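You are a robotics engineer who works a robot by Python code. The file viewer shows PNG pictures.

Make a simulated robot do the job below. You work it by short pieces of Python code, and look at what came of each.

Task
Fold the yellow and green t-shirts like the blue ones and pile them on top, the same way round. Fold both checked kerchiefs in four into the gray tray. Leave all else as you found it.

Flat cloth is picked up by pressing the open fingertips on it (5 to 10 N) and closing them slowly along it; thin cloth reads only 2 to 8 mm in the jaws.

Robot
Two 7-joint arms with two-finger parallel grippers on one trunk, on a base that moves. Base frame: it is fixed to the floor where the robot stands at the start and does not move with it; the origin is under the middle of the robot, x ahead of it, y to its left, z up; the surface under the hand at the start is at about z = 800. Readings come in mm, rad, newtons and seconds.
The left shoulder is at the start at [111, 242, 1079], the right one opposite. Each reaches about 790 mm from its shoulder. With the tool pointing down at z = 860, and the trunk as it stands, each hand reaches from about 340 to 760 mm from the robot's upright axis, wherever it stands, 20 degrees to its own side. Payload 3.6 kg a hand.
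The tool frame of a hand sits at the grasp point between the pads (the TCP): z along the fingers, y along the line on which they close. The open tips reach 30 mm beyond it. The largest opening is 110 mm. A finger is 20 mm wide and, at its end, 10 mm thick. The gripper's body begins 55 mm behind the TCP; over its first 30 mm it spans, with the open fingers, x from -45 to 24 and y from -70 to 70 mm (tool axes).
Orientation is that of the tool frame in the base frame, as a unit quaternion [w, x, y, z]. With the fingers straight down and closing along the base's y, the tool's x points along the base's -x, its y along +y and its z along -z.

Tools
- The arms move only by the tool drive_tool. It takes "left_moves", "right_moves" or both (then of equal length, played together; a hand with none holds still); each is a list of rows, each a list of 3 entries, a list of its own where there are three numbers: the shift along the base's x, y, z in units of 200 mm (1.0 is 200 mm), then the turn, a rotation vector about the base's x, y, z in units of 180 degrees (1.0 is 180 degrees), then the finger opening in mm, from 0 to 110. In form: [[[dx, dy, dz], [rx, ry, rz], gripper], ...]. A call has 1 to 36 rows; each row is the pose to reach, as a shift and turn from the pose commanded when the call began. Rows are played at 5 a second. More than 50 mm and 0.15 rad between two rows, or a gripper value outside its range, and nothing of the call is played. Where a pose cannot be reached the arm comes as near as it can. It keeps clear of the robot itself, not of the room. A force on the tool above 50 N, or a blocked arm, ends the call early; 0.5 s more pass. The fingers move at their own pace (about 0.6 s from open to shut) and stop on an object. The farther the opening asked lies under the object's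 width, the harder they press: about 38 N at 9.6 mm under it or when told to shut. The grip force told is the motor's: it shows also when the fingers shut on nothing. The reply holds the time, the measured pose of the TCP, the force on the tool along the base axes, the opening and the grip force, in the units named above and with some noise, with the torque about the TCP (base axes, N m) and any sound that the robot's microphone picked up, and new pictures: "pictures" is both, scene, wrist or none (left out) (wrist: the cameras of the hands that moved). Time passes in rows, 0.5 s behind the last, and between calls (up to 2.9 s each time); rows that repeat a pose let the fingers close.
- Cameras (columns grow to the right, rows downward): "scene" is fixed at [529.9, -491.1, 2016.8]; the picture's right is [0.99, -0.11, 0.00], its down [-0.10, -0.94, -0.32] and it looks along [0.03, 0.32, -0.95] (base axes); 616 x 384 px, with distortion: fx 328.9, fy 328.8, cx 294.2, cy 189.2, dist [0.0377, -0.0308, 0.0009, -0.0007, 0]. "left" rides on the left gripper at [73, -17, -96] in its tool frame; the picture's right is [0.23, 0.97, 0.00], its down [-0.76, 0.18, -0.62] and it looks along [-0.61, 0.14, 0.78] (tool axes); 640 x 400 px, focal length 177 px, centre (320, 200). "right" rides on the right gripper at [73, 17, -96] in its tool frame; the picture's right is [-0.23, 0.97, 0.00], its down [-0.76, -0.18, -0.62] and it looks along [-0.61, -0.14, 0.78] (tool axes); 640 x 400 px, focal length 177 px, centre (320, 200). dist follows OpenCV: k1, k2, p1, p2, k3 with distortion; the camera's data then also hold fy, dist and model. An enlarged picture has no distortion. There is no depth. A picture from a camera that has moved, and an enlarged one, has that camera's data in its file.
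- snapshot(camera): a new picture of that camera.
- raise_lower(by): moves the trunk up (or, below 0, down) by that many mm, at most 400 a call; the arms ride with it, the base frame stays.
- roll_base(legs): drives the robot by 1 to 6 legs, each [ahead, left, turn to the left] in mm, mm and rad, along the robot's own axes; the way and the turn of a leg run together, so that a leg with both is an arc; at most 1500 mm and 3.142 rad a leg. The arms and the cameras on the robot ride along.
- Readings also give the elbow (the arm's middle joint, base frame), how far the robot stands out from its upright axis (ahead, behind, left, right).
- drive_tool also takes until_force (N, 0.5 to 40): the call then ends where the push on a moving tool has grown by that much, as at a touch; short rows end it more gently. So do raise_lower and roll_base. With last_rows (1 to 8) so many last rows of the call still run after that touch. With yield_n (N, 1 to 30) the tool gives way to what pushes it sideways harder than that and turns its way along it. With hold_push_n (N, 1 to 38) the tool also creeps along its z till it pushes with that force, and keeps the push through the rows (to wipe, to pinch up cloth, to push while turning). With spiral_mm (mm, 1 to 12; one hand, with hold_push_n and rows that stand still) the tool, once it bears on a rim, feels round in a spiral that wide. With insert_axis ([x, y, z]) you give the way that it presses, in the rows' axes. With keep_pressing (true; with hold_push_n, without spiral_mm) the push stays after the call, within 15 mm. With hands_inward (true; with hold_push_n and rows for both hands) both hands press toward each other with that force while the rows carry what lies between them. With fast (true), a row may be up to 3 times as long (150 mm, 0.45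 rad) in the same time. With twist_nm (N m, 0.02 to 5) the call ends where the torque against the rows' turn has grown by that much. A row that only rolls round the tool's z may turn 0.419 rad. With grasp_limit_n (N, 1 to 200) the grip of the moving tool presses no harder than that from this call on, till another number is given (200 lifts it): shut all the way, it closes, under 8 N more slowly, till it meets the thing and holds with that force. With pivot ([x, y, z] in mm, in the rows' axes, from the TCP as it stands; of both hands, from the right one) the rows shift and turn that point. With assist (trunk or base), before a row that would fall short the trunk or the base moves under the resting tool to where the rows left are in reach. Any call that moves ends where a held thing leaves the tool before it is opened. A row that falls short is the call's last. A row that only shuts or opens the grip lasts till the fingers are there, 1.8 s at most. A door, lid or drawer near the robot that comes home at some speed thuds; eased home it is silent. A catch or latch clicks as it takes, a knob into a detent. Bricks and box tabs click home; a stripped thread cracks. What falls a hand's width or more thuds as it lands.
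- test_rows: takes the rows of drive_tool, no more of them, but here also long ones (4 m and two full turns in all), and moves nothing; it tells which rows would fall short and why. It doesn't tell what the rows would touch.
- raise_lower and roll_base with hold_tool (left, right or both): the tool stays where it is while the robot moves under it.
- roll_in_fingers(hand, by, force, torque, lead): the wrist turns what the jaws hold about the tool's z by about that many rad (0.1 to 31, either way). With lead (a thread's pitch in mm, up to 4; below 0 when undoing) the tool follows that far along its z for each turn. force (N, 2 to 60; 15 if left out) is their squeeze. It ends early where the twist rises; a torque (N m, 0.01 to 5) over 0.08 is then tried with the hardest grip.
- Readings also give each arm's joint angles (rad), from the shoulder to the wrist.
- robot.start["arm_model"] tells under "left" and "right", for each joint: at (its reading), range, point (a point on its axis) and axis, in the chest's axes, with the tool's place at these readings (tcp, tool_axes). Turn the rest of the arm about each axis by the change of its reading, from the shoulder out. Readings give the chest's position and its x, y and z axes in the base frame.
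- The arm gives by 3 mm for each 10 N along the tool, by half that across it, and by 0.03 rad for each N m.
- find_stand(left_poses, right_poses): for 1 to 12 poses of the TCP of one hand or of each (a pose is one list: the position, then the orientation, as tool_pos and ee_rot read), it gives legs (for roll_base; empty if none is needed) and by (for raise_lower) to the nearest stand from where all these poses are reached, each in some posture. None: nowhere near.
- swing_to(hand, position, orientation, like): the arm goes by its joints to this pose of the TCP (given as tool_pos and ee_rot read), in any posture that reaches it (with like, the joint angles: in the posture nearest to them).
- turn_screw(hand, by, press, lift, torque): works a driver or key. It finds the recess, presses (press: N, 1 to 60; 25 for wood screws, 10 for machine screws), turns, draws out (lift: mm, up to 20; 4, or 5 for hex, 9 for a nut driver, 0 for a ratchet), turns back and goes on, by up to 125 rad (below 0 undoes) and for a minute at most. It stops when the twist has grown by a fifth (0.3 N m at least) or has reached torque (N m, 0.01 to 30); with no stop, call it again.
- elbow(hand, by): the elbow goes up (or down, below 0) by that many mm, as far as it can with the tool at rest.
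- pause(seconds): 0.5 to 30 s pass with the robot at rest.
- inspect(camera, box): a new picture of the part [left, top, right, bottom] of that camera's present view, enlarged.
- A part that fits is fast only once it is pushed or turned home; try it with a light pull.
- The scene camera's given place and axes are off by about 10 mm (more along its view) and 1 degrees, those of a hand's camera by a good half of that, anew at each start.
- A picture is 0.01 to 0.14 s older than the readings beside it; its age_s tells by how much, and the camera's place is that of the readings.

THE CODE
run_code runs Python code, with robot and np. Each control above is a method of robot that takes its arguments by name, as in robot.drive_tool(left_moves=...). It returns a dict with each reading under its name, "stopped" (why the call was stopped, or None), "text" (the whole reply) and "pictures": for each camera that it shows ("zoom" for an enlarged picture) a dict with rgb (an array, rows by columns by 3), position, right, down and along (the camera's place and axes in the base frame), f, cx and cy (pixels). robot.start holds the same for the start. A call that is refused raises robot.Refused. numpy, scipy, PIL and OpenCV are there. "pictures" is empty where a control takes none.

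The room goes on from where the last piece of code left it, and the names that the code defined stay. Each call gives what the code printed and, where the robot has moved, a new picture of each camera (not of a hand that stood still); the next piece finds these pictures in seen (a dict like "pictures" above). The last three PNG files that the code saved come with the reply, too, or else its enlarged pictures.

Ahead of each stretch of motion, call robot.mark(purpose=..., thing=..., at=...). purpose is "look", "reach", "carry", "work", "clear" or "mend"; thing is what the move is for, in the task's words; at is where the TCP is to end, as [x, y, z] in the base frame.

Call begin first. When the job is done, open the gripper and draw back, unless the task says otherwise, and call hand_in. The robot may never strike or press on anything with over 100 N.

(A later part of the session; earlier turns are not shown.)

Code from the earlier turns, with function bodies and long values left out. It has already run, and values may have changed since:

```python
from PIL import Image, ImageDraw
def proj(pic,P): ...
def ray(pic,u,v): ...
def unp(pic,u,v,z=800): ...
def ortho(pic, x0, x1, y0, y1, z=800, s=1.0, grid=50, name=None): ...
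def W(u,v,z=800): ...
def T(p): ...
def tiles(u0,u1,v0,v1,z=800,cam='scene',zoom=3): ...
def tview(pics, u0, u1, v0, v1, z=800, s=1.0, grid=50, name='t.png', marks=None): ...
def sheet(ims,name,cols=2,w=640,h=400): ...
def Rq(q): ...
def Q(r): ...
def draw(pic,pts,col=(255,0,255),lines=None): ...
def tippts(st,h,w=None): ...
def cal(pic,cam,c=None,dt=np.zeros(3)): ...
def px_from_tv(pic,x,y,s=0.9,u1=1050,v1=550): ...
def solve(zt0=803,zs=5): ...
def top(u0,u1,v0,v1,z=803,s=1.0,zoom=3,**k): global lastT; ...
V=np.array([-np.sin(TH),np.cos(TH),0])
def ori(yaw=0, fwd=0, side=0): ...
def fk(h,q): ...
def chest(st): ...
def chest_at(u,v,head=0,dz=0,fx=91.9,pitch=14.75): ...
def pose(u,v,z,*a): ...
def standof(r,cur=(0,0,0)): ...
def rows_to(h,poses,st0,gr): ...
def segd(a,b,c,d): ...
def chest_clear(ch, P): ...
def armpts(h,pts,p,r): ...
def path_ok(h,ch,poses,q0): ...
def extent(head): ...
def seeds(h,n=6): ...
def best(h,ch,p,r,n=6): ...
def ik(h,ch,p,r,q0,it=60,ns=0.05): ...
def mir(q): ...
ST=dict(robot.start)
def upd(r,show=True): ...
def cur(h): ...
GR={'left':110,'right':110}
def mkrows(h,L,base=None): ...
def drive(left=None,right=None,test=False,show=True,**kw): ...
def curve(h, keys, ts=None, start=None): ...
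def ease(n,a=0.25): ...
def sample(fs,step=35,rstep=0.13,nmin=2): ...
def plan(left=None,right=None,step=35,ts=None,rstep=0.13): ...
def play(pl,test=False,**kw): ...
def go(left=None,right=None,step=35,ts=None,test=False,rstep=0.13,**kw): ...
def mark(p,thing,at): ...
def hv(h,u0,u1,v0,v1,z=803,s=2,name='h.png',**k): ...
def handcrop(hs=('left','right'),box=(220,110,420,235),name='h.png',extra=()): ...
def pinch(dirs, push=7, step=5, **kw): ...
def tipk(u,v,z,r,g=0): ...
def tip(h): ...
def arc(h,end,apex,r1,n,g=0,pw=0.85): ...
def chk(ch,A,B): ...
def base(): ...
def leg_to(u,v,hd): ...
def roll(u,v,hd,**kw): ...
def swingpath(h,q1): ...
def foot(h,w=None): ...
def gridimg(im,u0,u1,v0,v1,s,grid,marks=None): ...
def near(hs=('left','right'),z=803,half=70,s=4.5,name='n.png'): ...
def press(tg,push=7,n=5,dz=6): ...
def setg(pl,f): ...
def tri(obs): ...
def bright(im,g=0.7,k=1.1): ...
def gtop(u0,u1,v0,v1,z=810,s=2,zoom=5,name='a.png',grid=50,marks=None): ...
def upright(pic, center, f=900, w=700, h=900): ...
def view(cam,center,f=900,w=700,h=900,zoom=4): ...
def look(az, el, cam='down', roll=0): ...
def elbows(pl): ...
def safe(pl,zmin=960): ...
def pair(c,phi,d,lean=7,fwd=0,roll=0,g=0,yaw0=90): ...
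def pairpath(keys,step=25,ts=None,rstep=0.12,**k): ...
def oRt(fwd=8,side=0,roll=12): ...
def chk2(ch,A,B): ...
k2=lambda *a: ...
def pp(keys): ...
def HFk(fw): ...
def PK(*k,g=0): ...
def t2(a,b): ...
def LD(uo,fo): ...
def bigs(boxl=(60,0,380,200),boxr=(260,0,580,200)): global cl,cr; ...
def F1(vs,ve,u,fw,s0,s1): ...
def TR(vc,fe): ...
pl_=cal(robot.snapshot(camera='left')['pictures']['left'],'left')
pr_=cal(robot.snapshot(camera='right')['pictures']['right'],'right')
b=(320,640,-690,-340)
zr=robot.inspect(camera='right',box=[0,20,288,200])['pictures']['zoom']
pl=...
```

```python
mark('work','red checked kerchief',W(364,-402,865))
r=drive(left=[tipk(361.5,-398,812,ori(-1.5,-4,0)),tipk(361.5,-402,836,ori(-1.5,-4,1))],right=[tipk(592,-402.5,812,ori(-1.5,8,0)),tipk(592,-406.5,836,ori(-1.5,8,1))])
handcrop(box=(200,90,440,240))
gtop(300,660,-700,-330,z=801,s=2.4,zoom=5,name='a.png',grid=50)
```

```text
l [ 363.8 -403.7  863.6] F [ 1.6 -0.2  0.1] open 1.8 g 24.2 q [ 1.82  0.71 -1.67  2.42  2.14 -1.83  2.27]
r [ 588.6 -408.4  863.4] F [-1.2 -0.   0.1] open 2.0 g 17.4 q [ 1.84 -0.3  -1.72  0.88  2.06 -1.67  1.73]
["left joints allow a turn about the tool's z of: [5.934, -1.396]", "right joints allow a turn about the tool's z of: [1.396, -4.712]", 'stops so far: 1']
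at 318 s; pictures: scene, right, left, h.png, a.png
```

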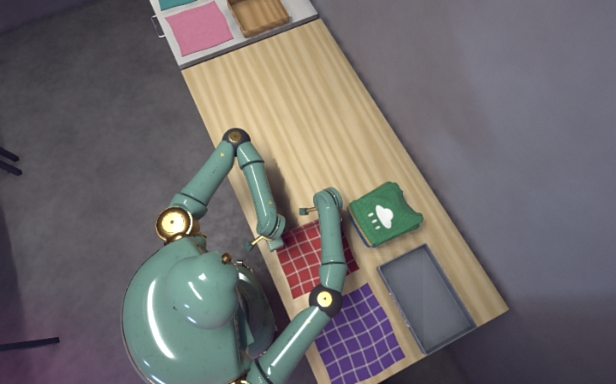

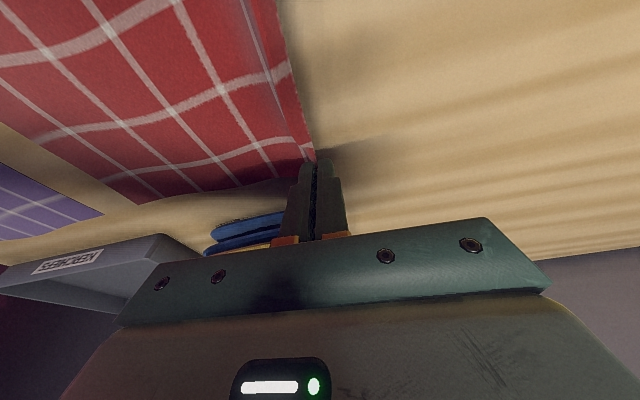

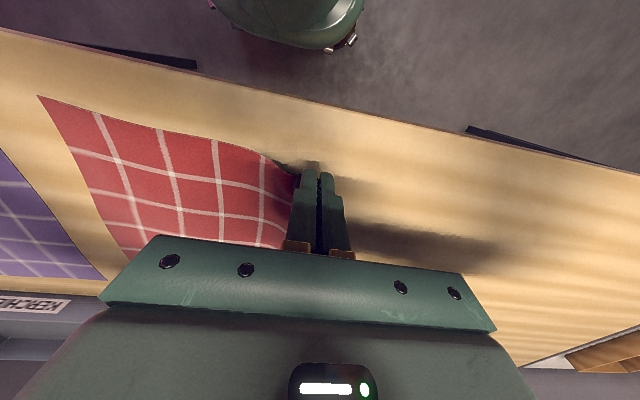

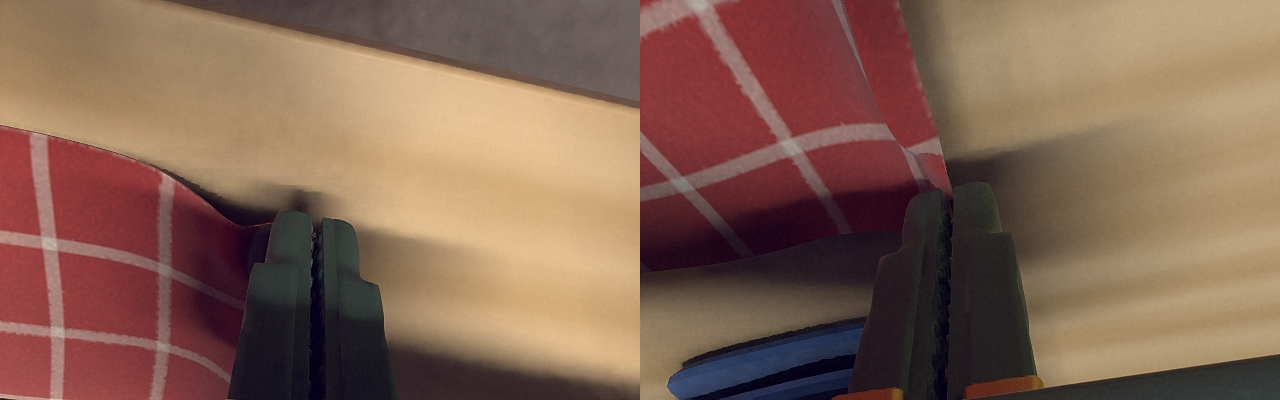

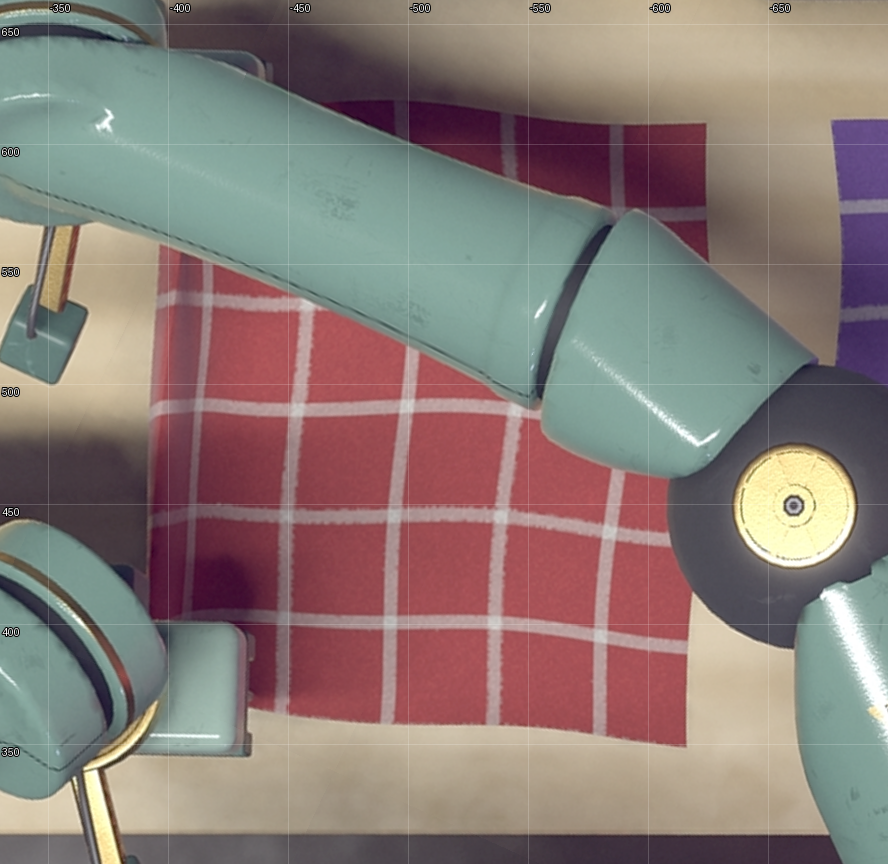

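```python
a=robot.inspect(camera='left',box=[255,140,351,200])['pictures']['zoom']; b=robot.inspect(camera='right',box=[255,120,351,180])['pictures']['zoom']
c=robot.inspect(camera='right',box=[180,0,404,140])['pictures']['zoom']; d=robot.inspect(camera='left',box=[30,80,350,280])['pictures']['zoom']
im=np.vstack([np.hstack([bright(a['rgb'],0.55,1.0),bright(b['rgb'],0.55,1.0)]),np.hstack([bright(d['rgb'],0.6,1.0),bright(c['rgb'],0.6,1.0)])])
Image.fromarray(im).save('a.png')
pl_=cal(robot.snapshot(camera='left')['pictures']['left'],'left'); pr_=cal(robot.snapshot(camera='right')['pictures']['right'],'right')
print(T(unp(pl_,37.5,96,801)).round(1), T(unp(pr_,129,203.5,801)).round(1))
```

```text
[ 346.  -617.7  801. ] [ 598.6 -631.   801. ]
at 318 s; pictures: a.png
```

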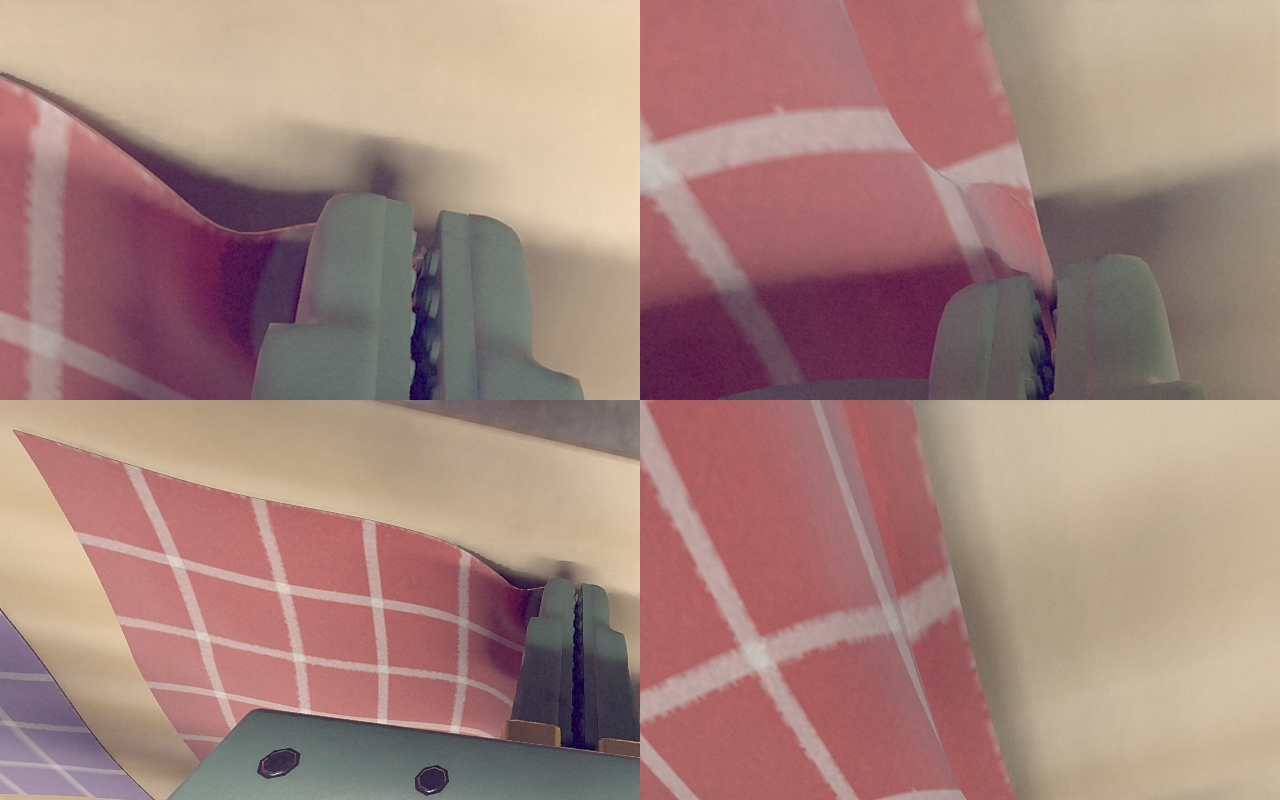

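```python
def fold1(ul,ur,vel,ver,sl,sr,zend=814):
    out={}
    for h,ue,ve,fw,se in(('left',ul,vel,-4,sl),('right',ur,ver,8,sr)):
        t=tip(h); ks=[]
        for c,z in ((0.13,868),(0.36,890),(0.6,888),(0.82,863),(0.96,830),(1,zend)):
            ks.append(tipk(t[0]+(ue-t[0])*c,t[1]+(ve-t[1])*c,z,ori(-1.5,fw,1+(se-1)*c),0))
        out[h]=ks
    return plan(**out,ts=[0.17,0.37,0.56,0.76,0.93,1],step=20)
for sl,sr in ((40,42),(32,40),(25,35),(20,30)):
    pl=fold1(359.5,589.5,-599,-611,sl,sr)
    ext={h:pl[h]+[(pl[h][-1][0]+W(0,-30,12),pl[h][-1][1],0)] for h in pl}
    print(sl,sr,len(pl['left'])); ok=safe(ext)
    if ok: break
```

```text
40 42 17
test: left hand would fall short: row 16, 17, 18 (row 16: joint 2, 5 at its end (1 is at the shoulder); short by 11.0 mm and 0.017 rad; no clear posture reaches the last pose from here; it does with the base 0.0 mm ahead and -100.0 to the left and the trunk moved by -150.0; with assist the robot looks for a place from which the rows are in reach)
left lowest elbow [ 410. -440. 1035.] end q [ 1.68 -0.37 -1.69  1.4   2.83 -2.73  2.97]
right lowest elbow [ 367. -972.  988.] end q [ 1.44  0.81 -1.33  1.71  2.03 -1.09  1.05]
32 40 17
test: left hand would fall short: row 18 (row 18: joint 2, 5, 7 at its end (1 is at the shoulder); short by 10.0 mm and 0.0 rad; no clear posture reaches the last pose from here; it does with the base 0.0 mm ahead and -100.0 to the left and the trunk moved by -150.0; with assist the robot looks for a place from which the rows are in reach)
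left lowest elbow [ 410. -440. 1032.] end q [ 1.67 -0.37 -1.64  1.39  2.83 -2.75  2.97]
right lowest elbow [ 370. -969.  993.] end q [ 1.46  0.8  -1.35  1.72  2.   -1.11  1.09]
25 35 17
test: every row is in reach
left lowest elbow [ 414. -439. 1075.] end q [ 1.83 -0.37 -1.75  1.44  2.58 -2.26  2.61]
right lowest elbow [ 379. -962. 1005.] end q [ 1.53  0.78 -1.4   1.73  1.96 -1.17  1.19]
at 318 s; pictures: scene
```

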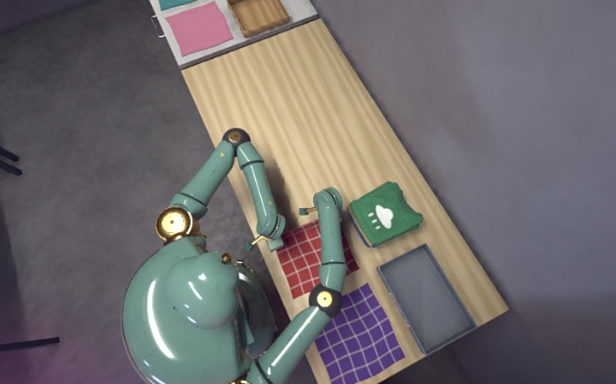

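```python
mark('work','red checked kerchief',pl['left'][-1][0])
r=play(pl)
near(z=802,half=60,s=5.2)
handcrop(box=(200,90,440,240))
gtop(300,660,-700,-330,z=801,s=2.4,zoom=5,name='a.png',grid=50)
print(tip('left'),tip('right'))
```

```text
l [ 360.6 -611.9  840.8] F [ 1.5 -0.1 -0.2] open 1.8 g 24.0 q [ 1.96 -0.32 -1.88  1.58  2.54 -1.98  2.45]
r [ 585.9 -627.9  838.4] F [-0.9 -0.3  0.2] open 2.0 g 17.4 q [ 1.51  0.7  -1.41  1.71  1.88 -1.14  1.25]
["left joints allow a turn about the tool's z of: [6.109, -0.698]", "right joints allow a turn about the tool's z of: [2.618, -4.363]", 'stops so far: 1']
[ 358.758 -599.255  813.663] [ 589.825 -610.778  814.107]
at 322 s; pictures: scene, right, left, n.png, h.png, a.png
```

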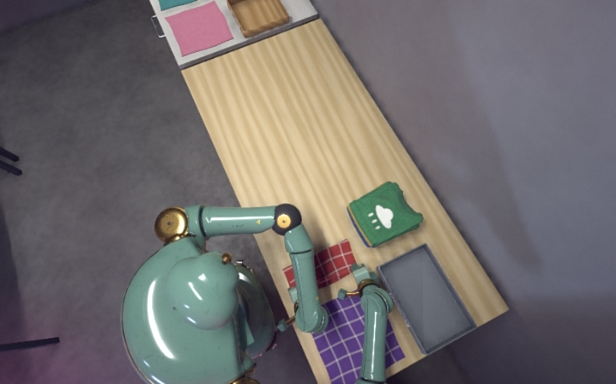

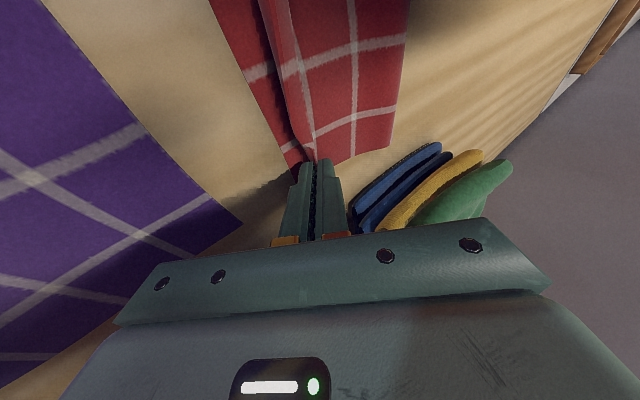

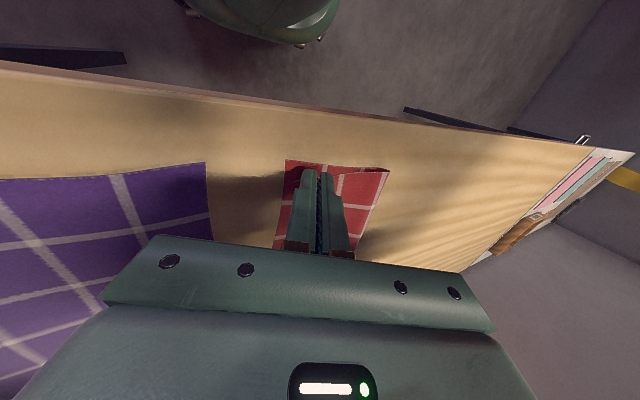

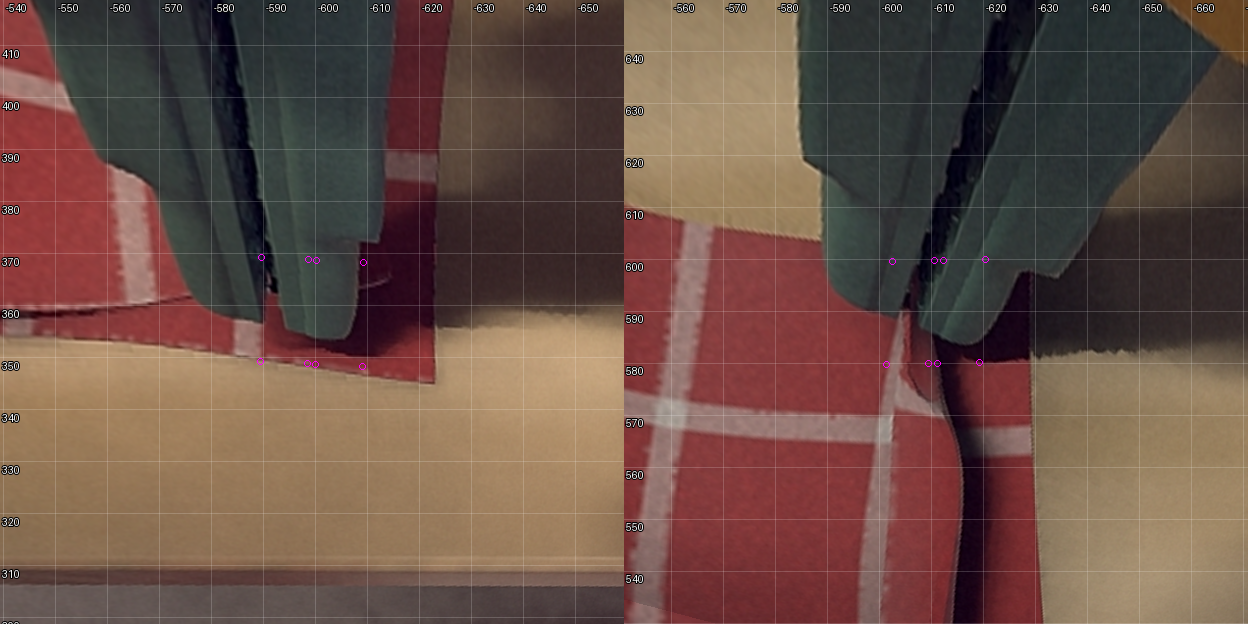

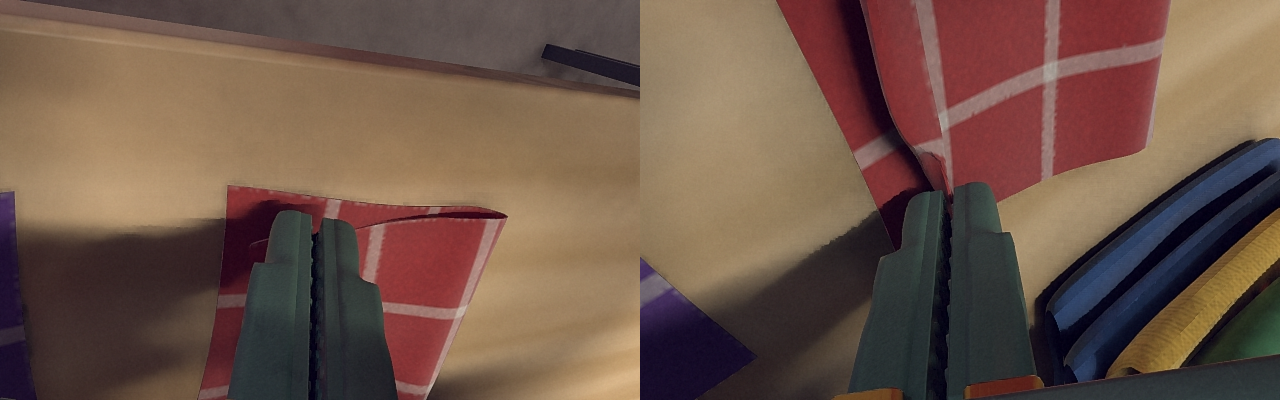

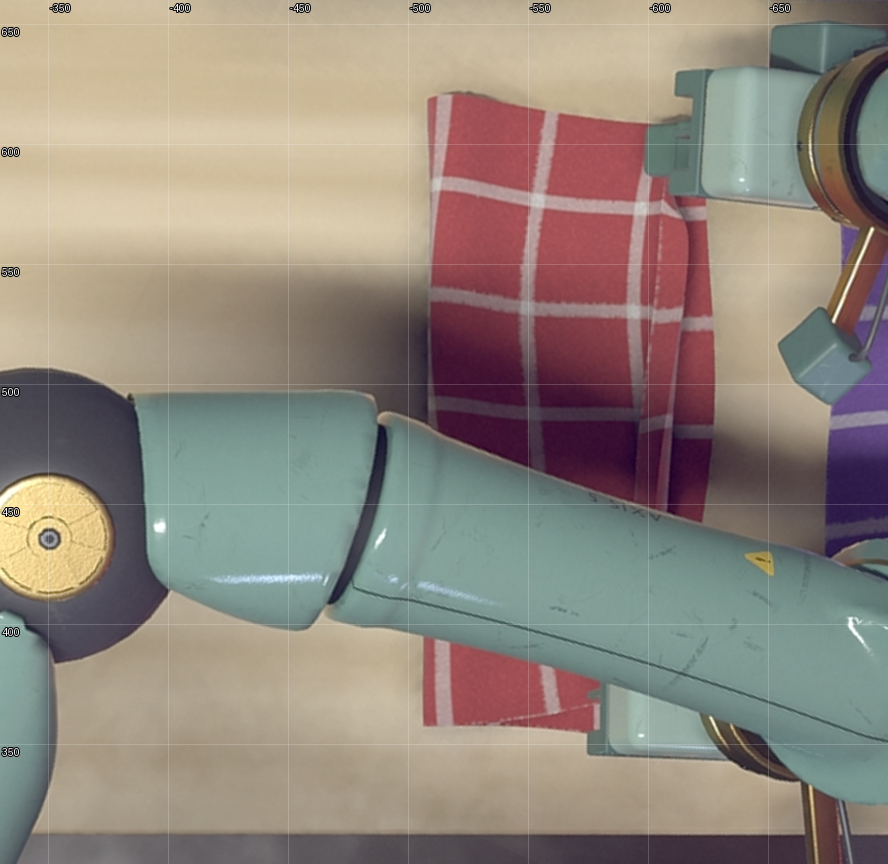

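```python
def sweep1(sl,sr,rows):
    out={}
    for h,fw,s0 in(('left',-4,sl),('right',8,sr)):
        t=tip(h); L=[]
        for dv,zf,fr,g in rows:
            s=5+(s0-5)*fr; r_=ori(-1.5,fw,s); y=r_.apply([0,1,0]); y=y*np.sign(y@V)
            p=W(t[0],t[1]+1+dv,zf)-y*g/2
            L.append((p-r_.apply([0,0,30]),r_,g))
        out[h]=L
    return out
SW=[(1,815,0.85,14),(0,814,0.65,14),(-5,812,0.42,14),(-14,810,0.2,14),(-25,809,0.05,14),(-36,811,0,14),(-44,824,0,16),(-44,850,0,20)]
pl=sweep1(25,35,SW)
if safe(pl):
    mark('clear','red checked kerchief',pl['left'][-1][0])
    r=play(pl)
    near(z=802,half=90,s=3.4)
    gtop(300,660,-700,-330,z=801,s=2.4,zoom=5,name='a.png',grid=50)
```

```text
test: every row is in reach
left lowest elbow [ 436. -381. 1075.] end q [ 1.91 -0.2  -1.67  1.69  2.31 -1.82  2.41]
right lowest elbow [ 385. -956. 1012.] end q [ 1.85  0.58 -1.64  1.71  1.98 -1.64  1.66]
l [ 360.9 -654.9  879.5] F [ 0.2 -0.2 -0.2] open 20.0 g 0.1 q [ 1.92 -0.2  -1.68  1.68  2.32 -1.82  2.41]
r [ 585.9 -666.4  878.1] F [0.2 0.  0.2] open 20.0 g 0.0 q [ 1.86  0.58 -1.66  1.71  2.   -1.63  1.66]
["left joints allow a turn about the tool's z of: [6.109, -1.222]", "right joints allow a turn about the tool's z of: [1.745, -4.887]", 'stops so far: 1']
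at 325 s; pictures: scene, right, left, n.png, a.png
```

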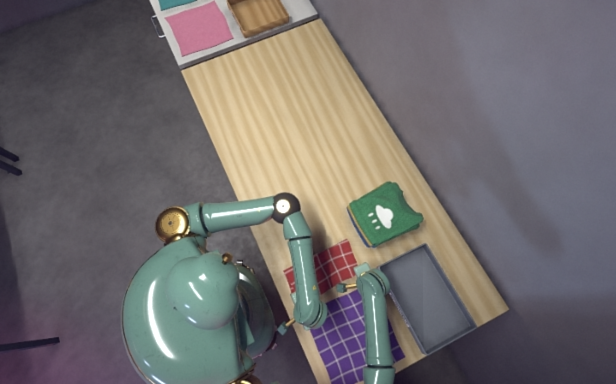

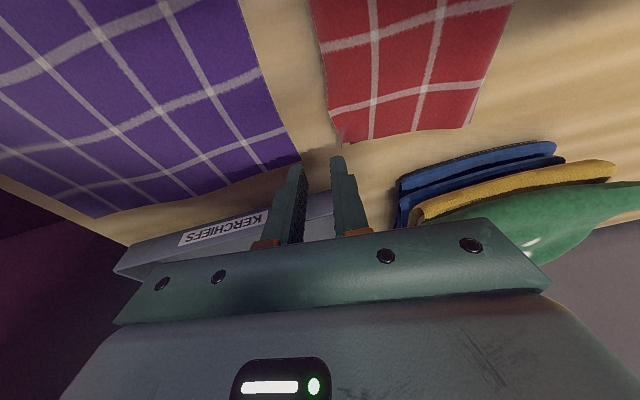

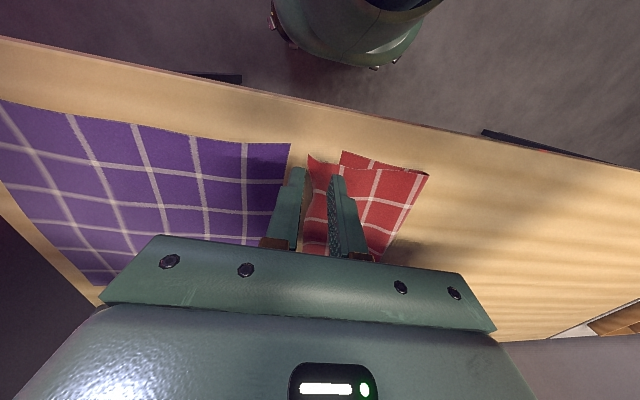

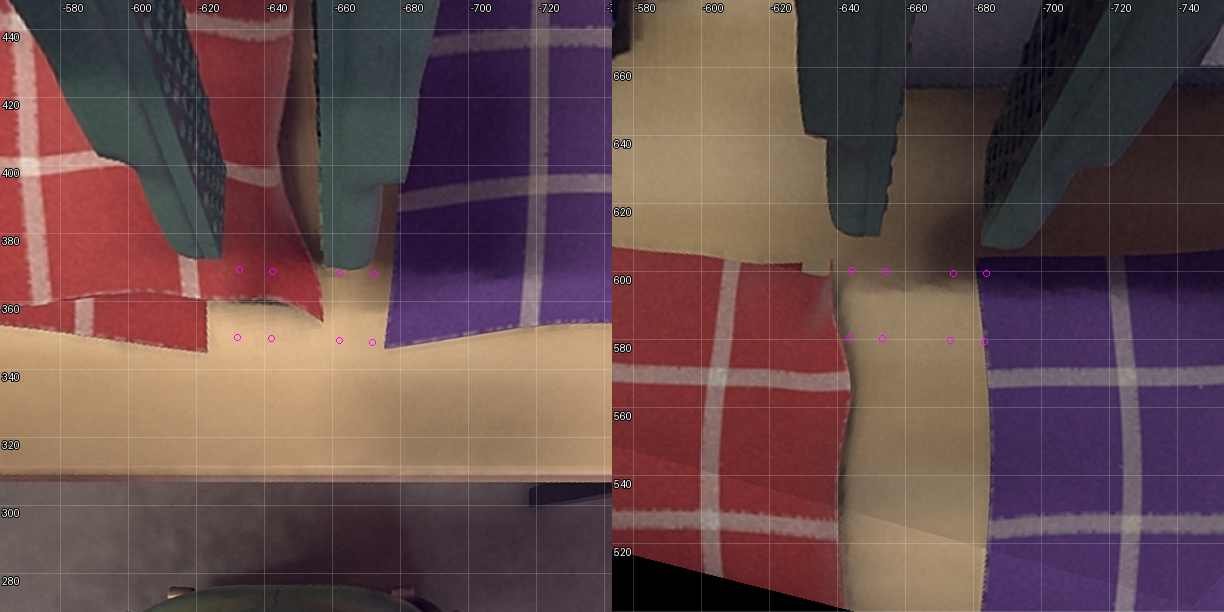

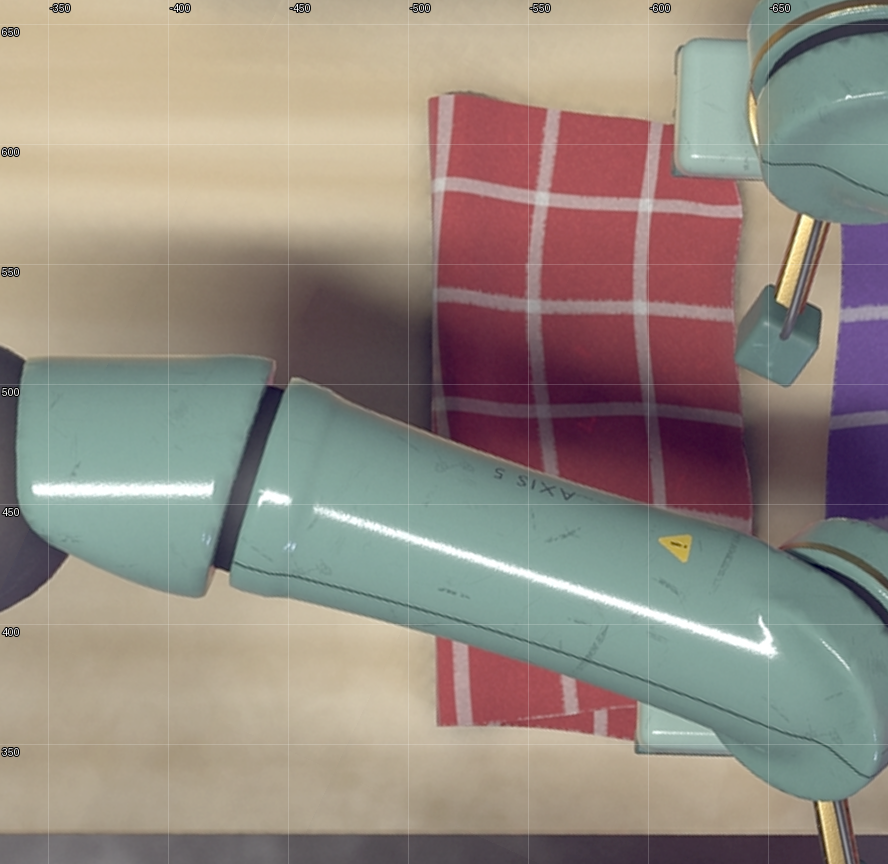

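```python
mark('mend','red checked kerchief',W(370,-649,830))
rl,rr=ori(-1.5,-4,0),ori(-1.5,8,0)
r=drive(left=[tipk(365,-650,832,rl,20),tipk(368,-649,816,rl,20)],right=[tipk(583,-648,832,rr,14),tipk(580,-639,816,rr,14)],show=False)
near(z=802,half=45,s=7)
print(tip('left'),tip('right'),ST['left_opening'],ST['right_opening'])
```

```text
[ 368.326 -647.866  815.37 ] [ 579.685 -638.909  815.491] 20.0 14.0
at 326 s; pictures: scene, right, left, n.png
```

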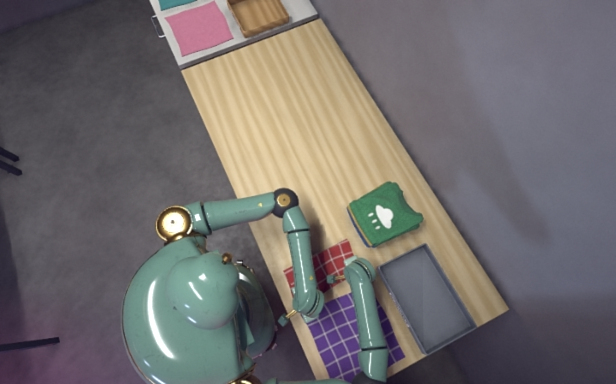

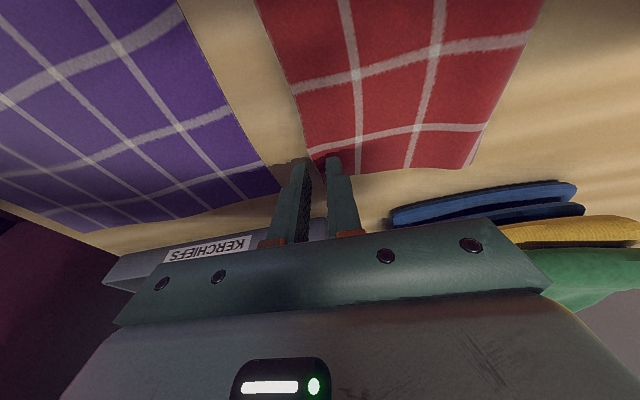

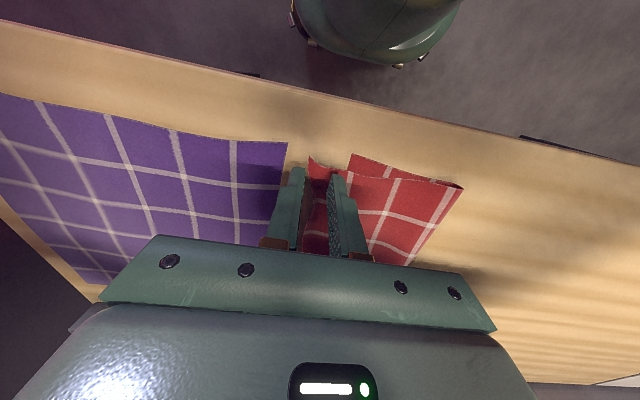

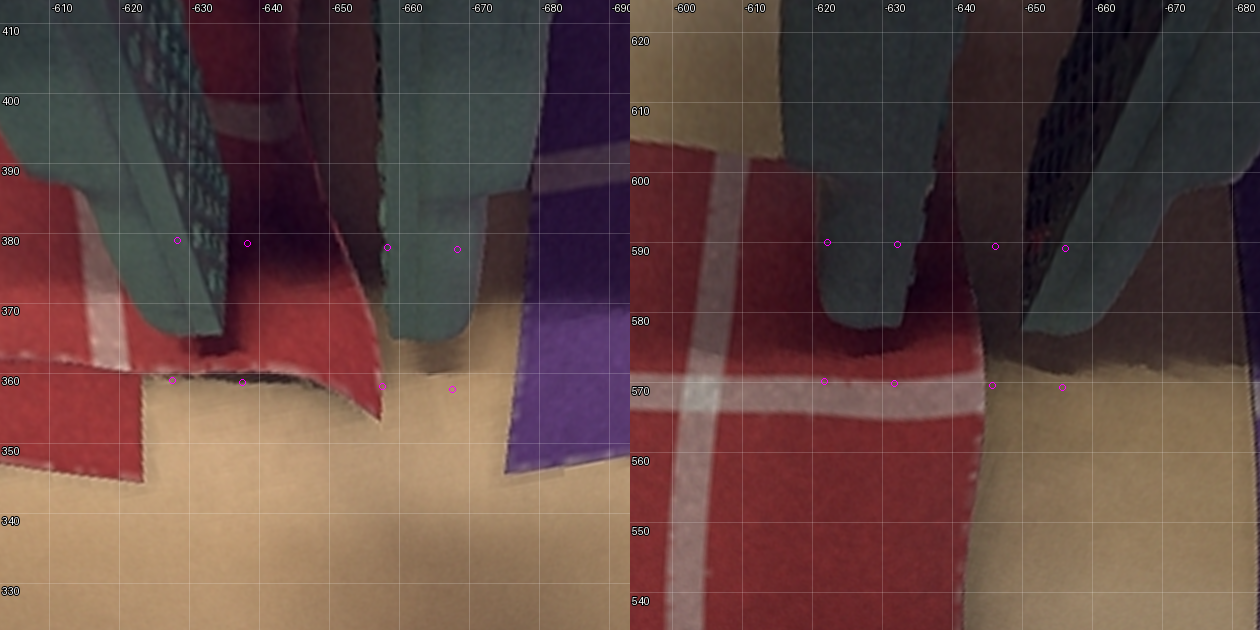

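```python
mark('mend','red checked kerchief',W(371,-641,830))
r=press({'left':(369,-649.5,799,rl),'right':(580,-639,799,rr)},push=6)
r=pinch({'left':V,'right':V},push=6,step=4)
a,b=tip('left'),tip('right'); print(a,b)
r=drive(left=[tipk(a[0]-1,a[1]+2,812,rl),tipk(a[0]-3,a[1]+16,836,rl)],right=[tipk(b[0],b[1]+2,812,rr),tipk(b[0],b[1]+14,836,rr)])
handcrop(box=(230,90,470,240))
```

```text
l [ 370.2 -650.   829.9] F [ 1.8 -0.7  6.9] open 19.8 g 0.0 q [ 1.77 -0.13 -1.71  1.72  2.09 -1.73  2.37]
r [ 576.6 -638.9  830.2] F [-0.3  0.3  6.1] open 14.0 g 0.3 q [ 1.81  0.46 -1.73  1.68  1.88 -1.62  1.76]
["left joints allow a turn about the tool's z of: [5.934, -1.222]", "right joints allow a turn about the tool's z of: [1.571, -4.887]", 'stops so far: 1']
l [ 369.6 -642.9  829.8] F [ 0.3 -2.2  6.3] open 2.0 g 23.8 q [ 1.77 -0.11 -1.71  1.76  2.08 -1.72  2.37]
r [ 576.6 -634.8  830. ] F [-1.1 -1.4  6.2] open 1.5 g 34.2 q [ 1.81  0.45 -1.74  1.67  1.88 -1.62  1.76]
["left joints allow a turn about the tool's z of: [5.934, -1.222]", "right joints allow a turn about the tool's z of: [1.571, -4.887]", 'stops so far: 1']
[ 367.646 -642.833  799.863] [ 580.806 -634.87   800.301]
l [ 368.3 -625.9  864.3] F [ 0.4 -0.4 -0.1] open 1.8 g 22.0 q [ 1.86 -0.05 -1.67  1.84  2.17 -1.74  2.39]
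r [ 577.  -620.6  862.7] F [-0.5 -0.   0. ] open 1.5 g 34.6 q [ 1.88  0.41 -1.72  1.66  1.97 -1.68  1.8 ]
["left joints allow a turn about the tool's z of: [5.934, -1.396]", "right joints allow a turn about the tool's z of: [1.745, -5.061]", 'stops so far: 1']
at 330 s; pictures: scene, right, left, h.png
```

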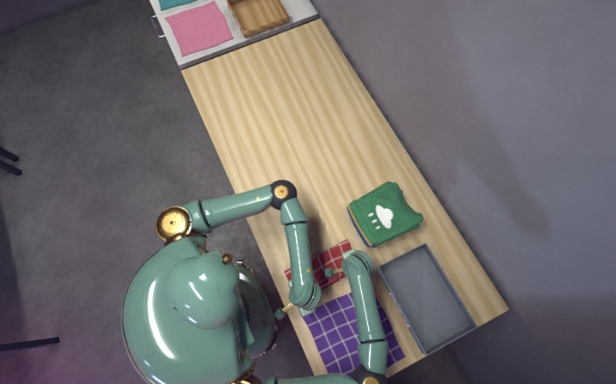

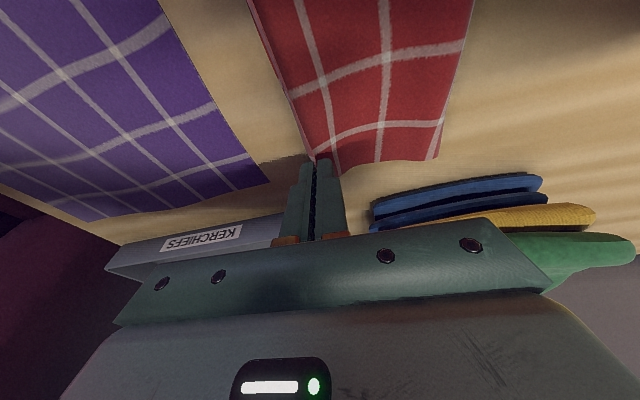

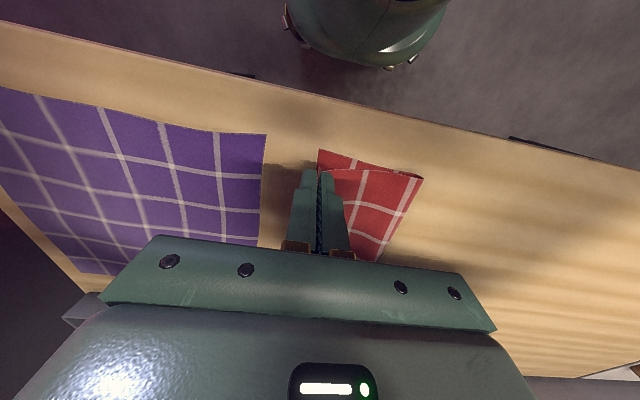

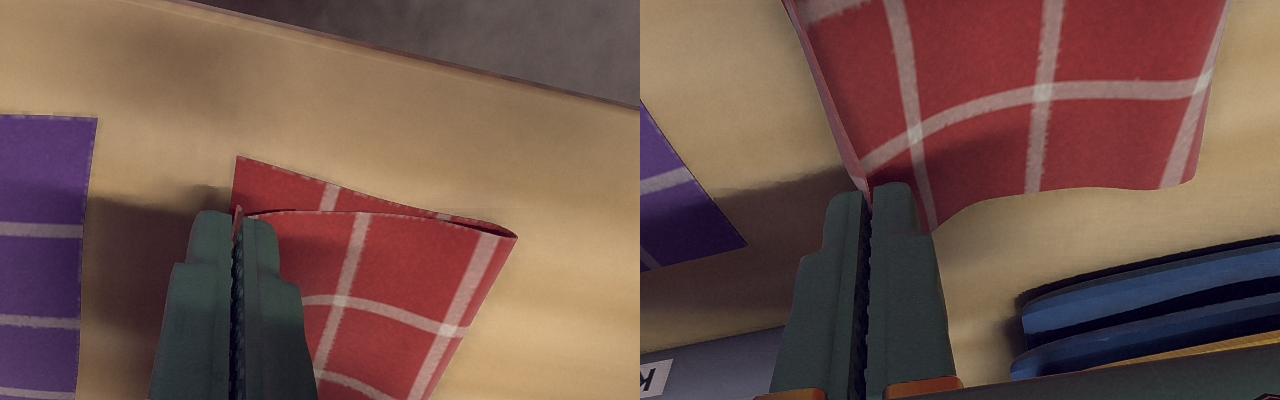

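```python
pl=plan(left=[tipk(363,-585,876,rl),tipk(362,-535,905,rl),tipk(363,-498,908,rl)],right=[tipk(580,-584,873,rr),tipk(580.5,-538,901,rr),tipk(581.5,-503,905,rr)],ts=[0.38,0.74,1],step=20)
if safe(pl):
    mark('mend','red checked kerchief',pl['left'][-1][0])
    r=play(pl)
    near(z=801,half=150,s=2.1)
```

```text
test: every row is in reach
left lowest elbow [ 445. -339. 1088.] end q [ 2.03  0.37 -1.57  2.23  2.39 -1.8   2.38]
right lowest elbow [ 433. -878. 1092.] end q [ 2.01  0.05 -1.68  1.36  2.19 -1.78  1.88]
l [ 364.6 -497.5  938.1] F [ 2.   0.  -0.1] open 1.8 g 22.2 q [ 2.04  0.37 -1.58  2.23  2.4  -1.8   2.39]
r [ 576.5 -502.3  935.4] F [-1.8  0.2  0. ] open 1.5 g 34.4 q [ 2.01  0.06 -1.68  1.37  2.19 -1.78  1.88]
["left joints allow a turn about the tool's z of: [6.109, -1.571]", "right joints allow a turn about the tool's z of: [1.745, -5.411]", 'stops so far: 1']
at 333 s; pictures: scene, right, left, n.png
```

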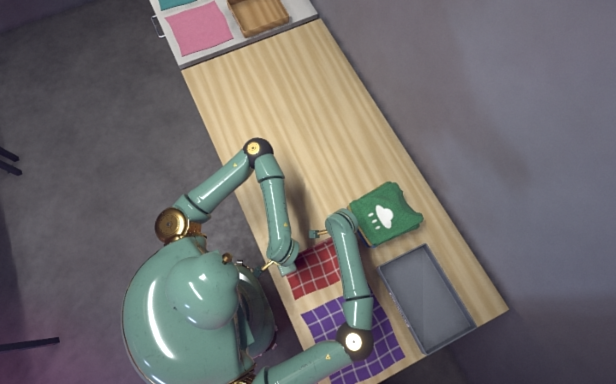

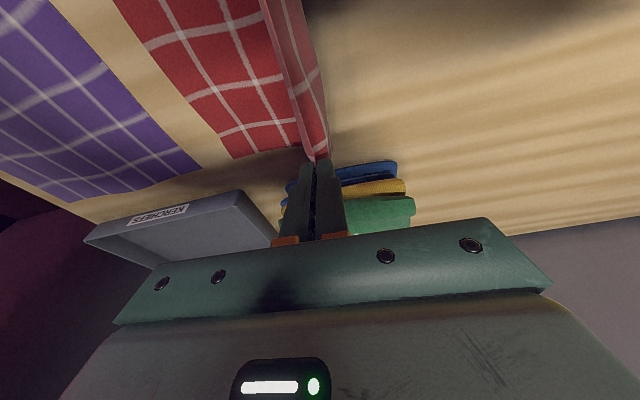

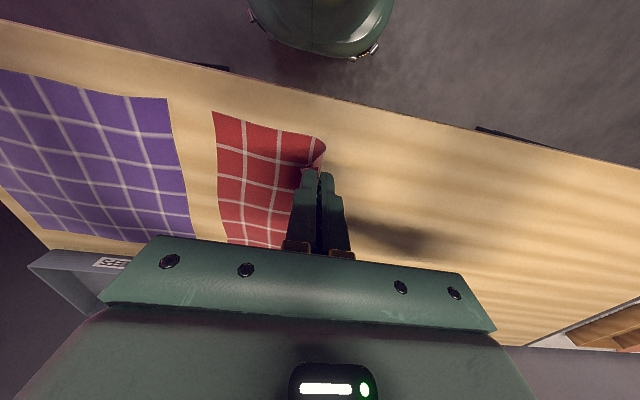

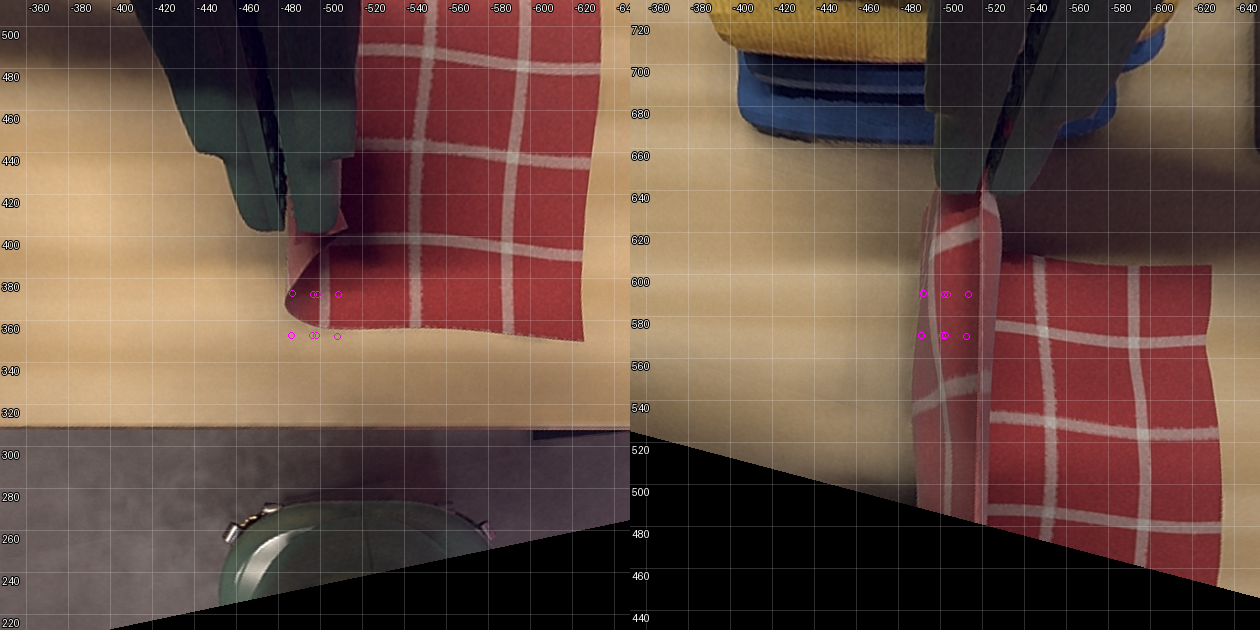

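```python
rl2,rr2=ori(-1.5,-4,15),ori(-1.5,8,22)
pl=plan(left=[tipk(363.5,-535,885,ori(-1.5,-4,5)),tipk(363.5,-578,852,ori(-1.5,-4,11)),tipk(363.5,-601,825,rl2),tipk(363.5,-608,811,rl2)],
        right=[tipk(580,-541,883,ori(-1.5,8,7)),tipk(580,-584,851,ori(-1.5,8,16)),tipk(580,-608,825,rr2),tipk(580,-615,811,rr2)],ts=[0.3,0.65,0.88,1],step=18)
if safe(pl):
    mark('mend','red checked kerchief',pl['left'][-1][0])
    r=play(pl)
    near(z=802,half=60,s=5.2)
    gtop(300,660,-700,-450,z=803,s=2.8,zoom=5,name='a.png',grid=20)
    print(tip('left'),tip('right'))
```

```text
test: every row is in reach
left lowest elbow [ 434. -390. 1096.] end q [ 1.91 -0.2  -1.81  1.68  2.36 -1.87  2.42]
right lowest elbow [ 398. -943. 1029.] end q [ 1.64  0.63 -1.52  1.75  1.83 -1.33  1.51]
l [ 365.5 -616.2  839.7] F [ 1.  -0.1  0.1] open 1.8 g 23.3 q [ 1.9  -0.2  -1.8   1.68  2.35 -1.87  2.42]
r [ 576.4 -626.5  838.2] F [-1.   0.   0.4] open 1.5 g 34.9 q [ 1.64  0.63 -1.53  1.74  1.83 -1.33  1.5 ]
["left joints allow a turn about the tool's z of: [6.109, -1.047]", "right joints allow a turn about the tool's z of: [1.571, -4.538]", 'stops so far: 1']
[ 363.369 -608.638  810.751] [ 580.427 -615.33   810.642]
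at 335 s; pictures: scene, right, left, n.png, a.png
```

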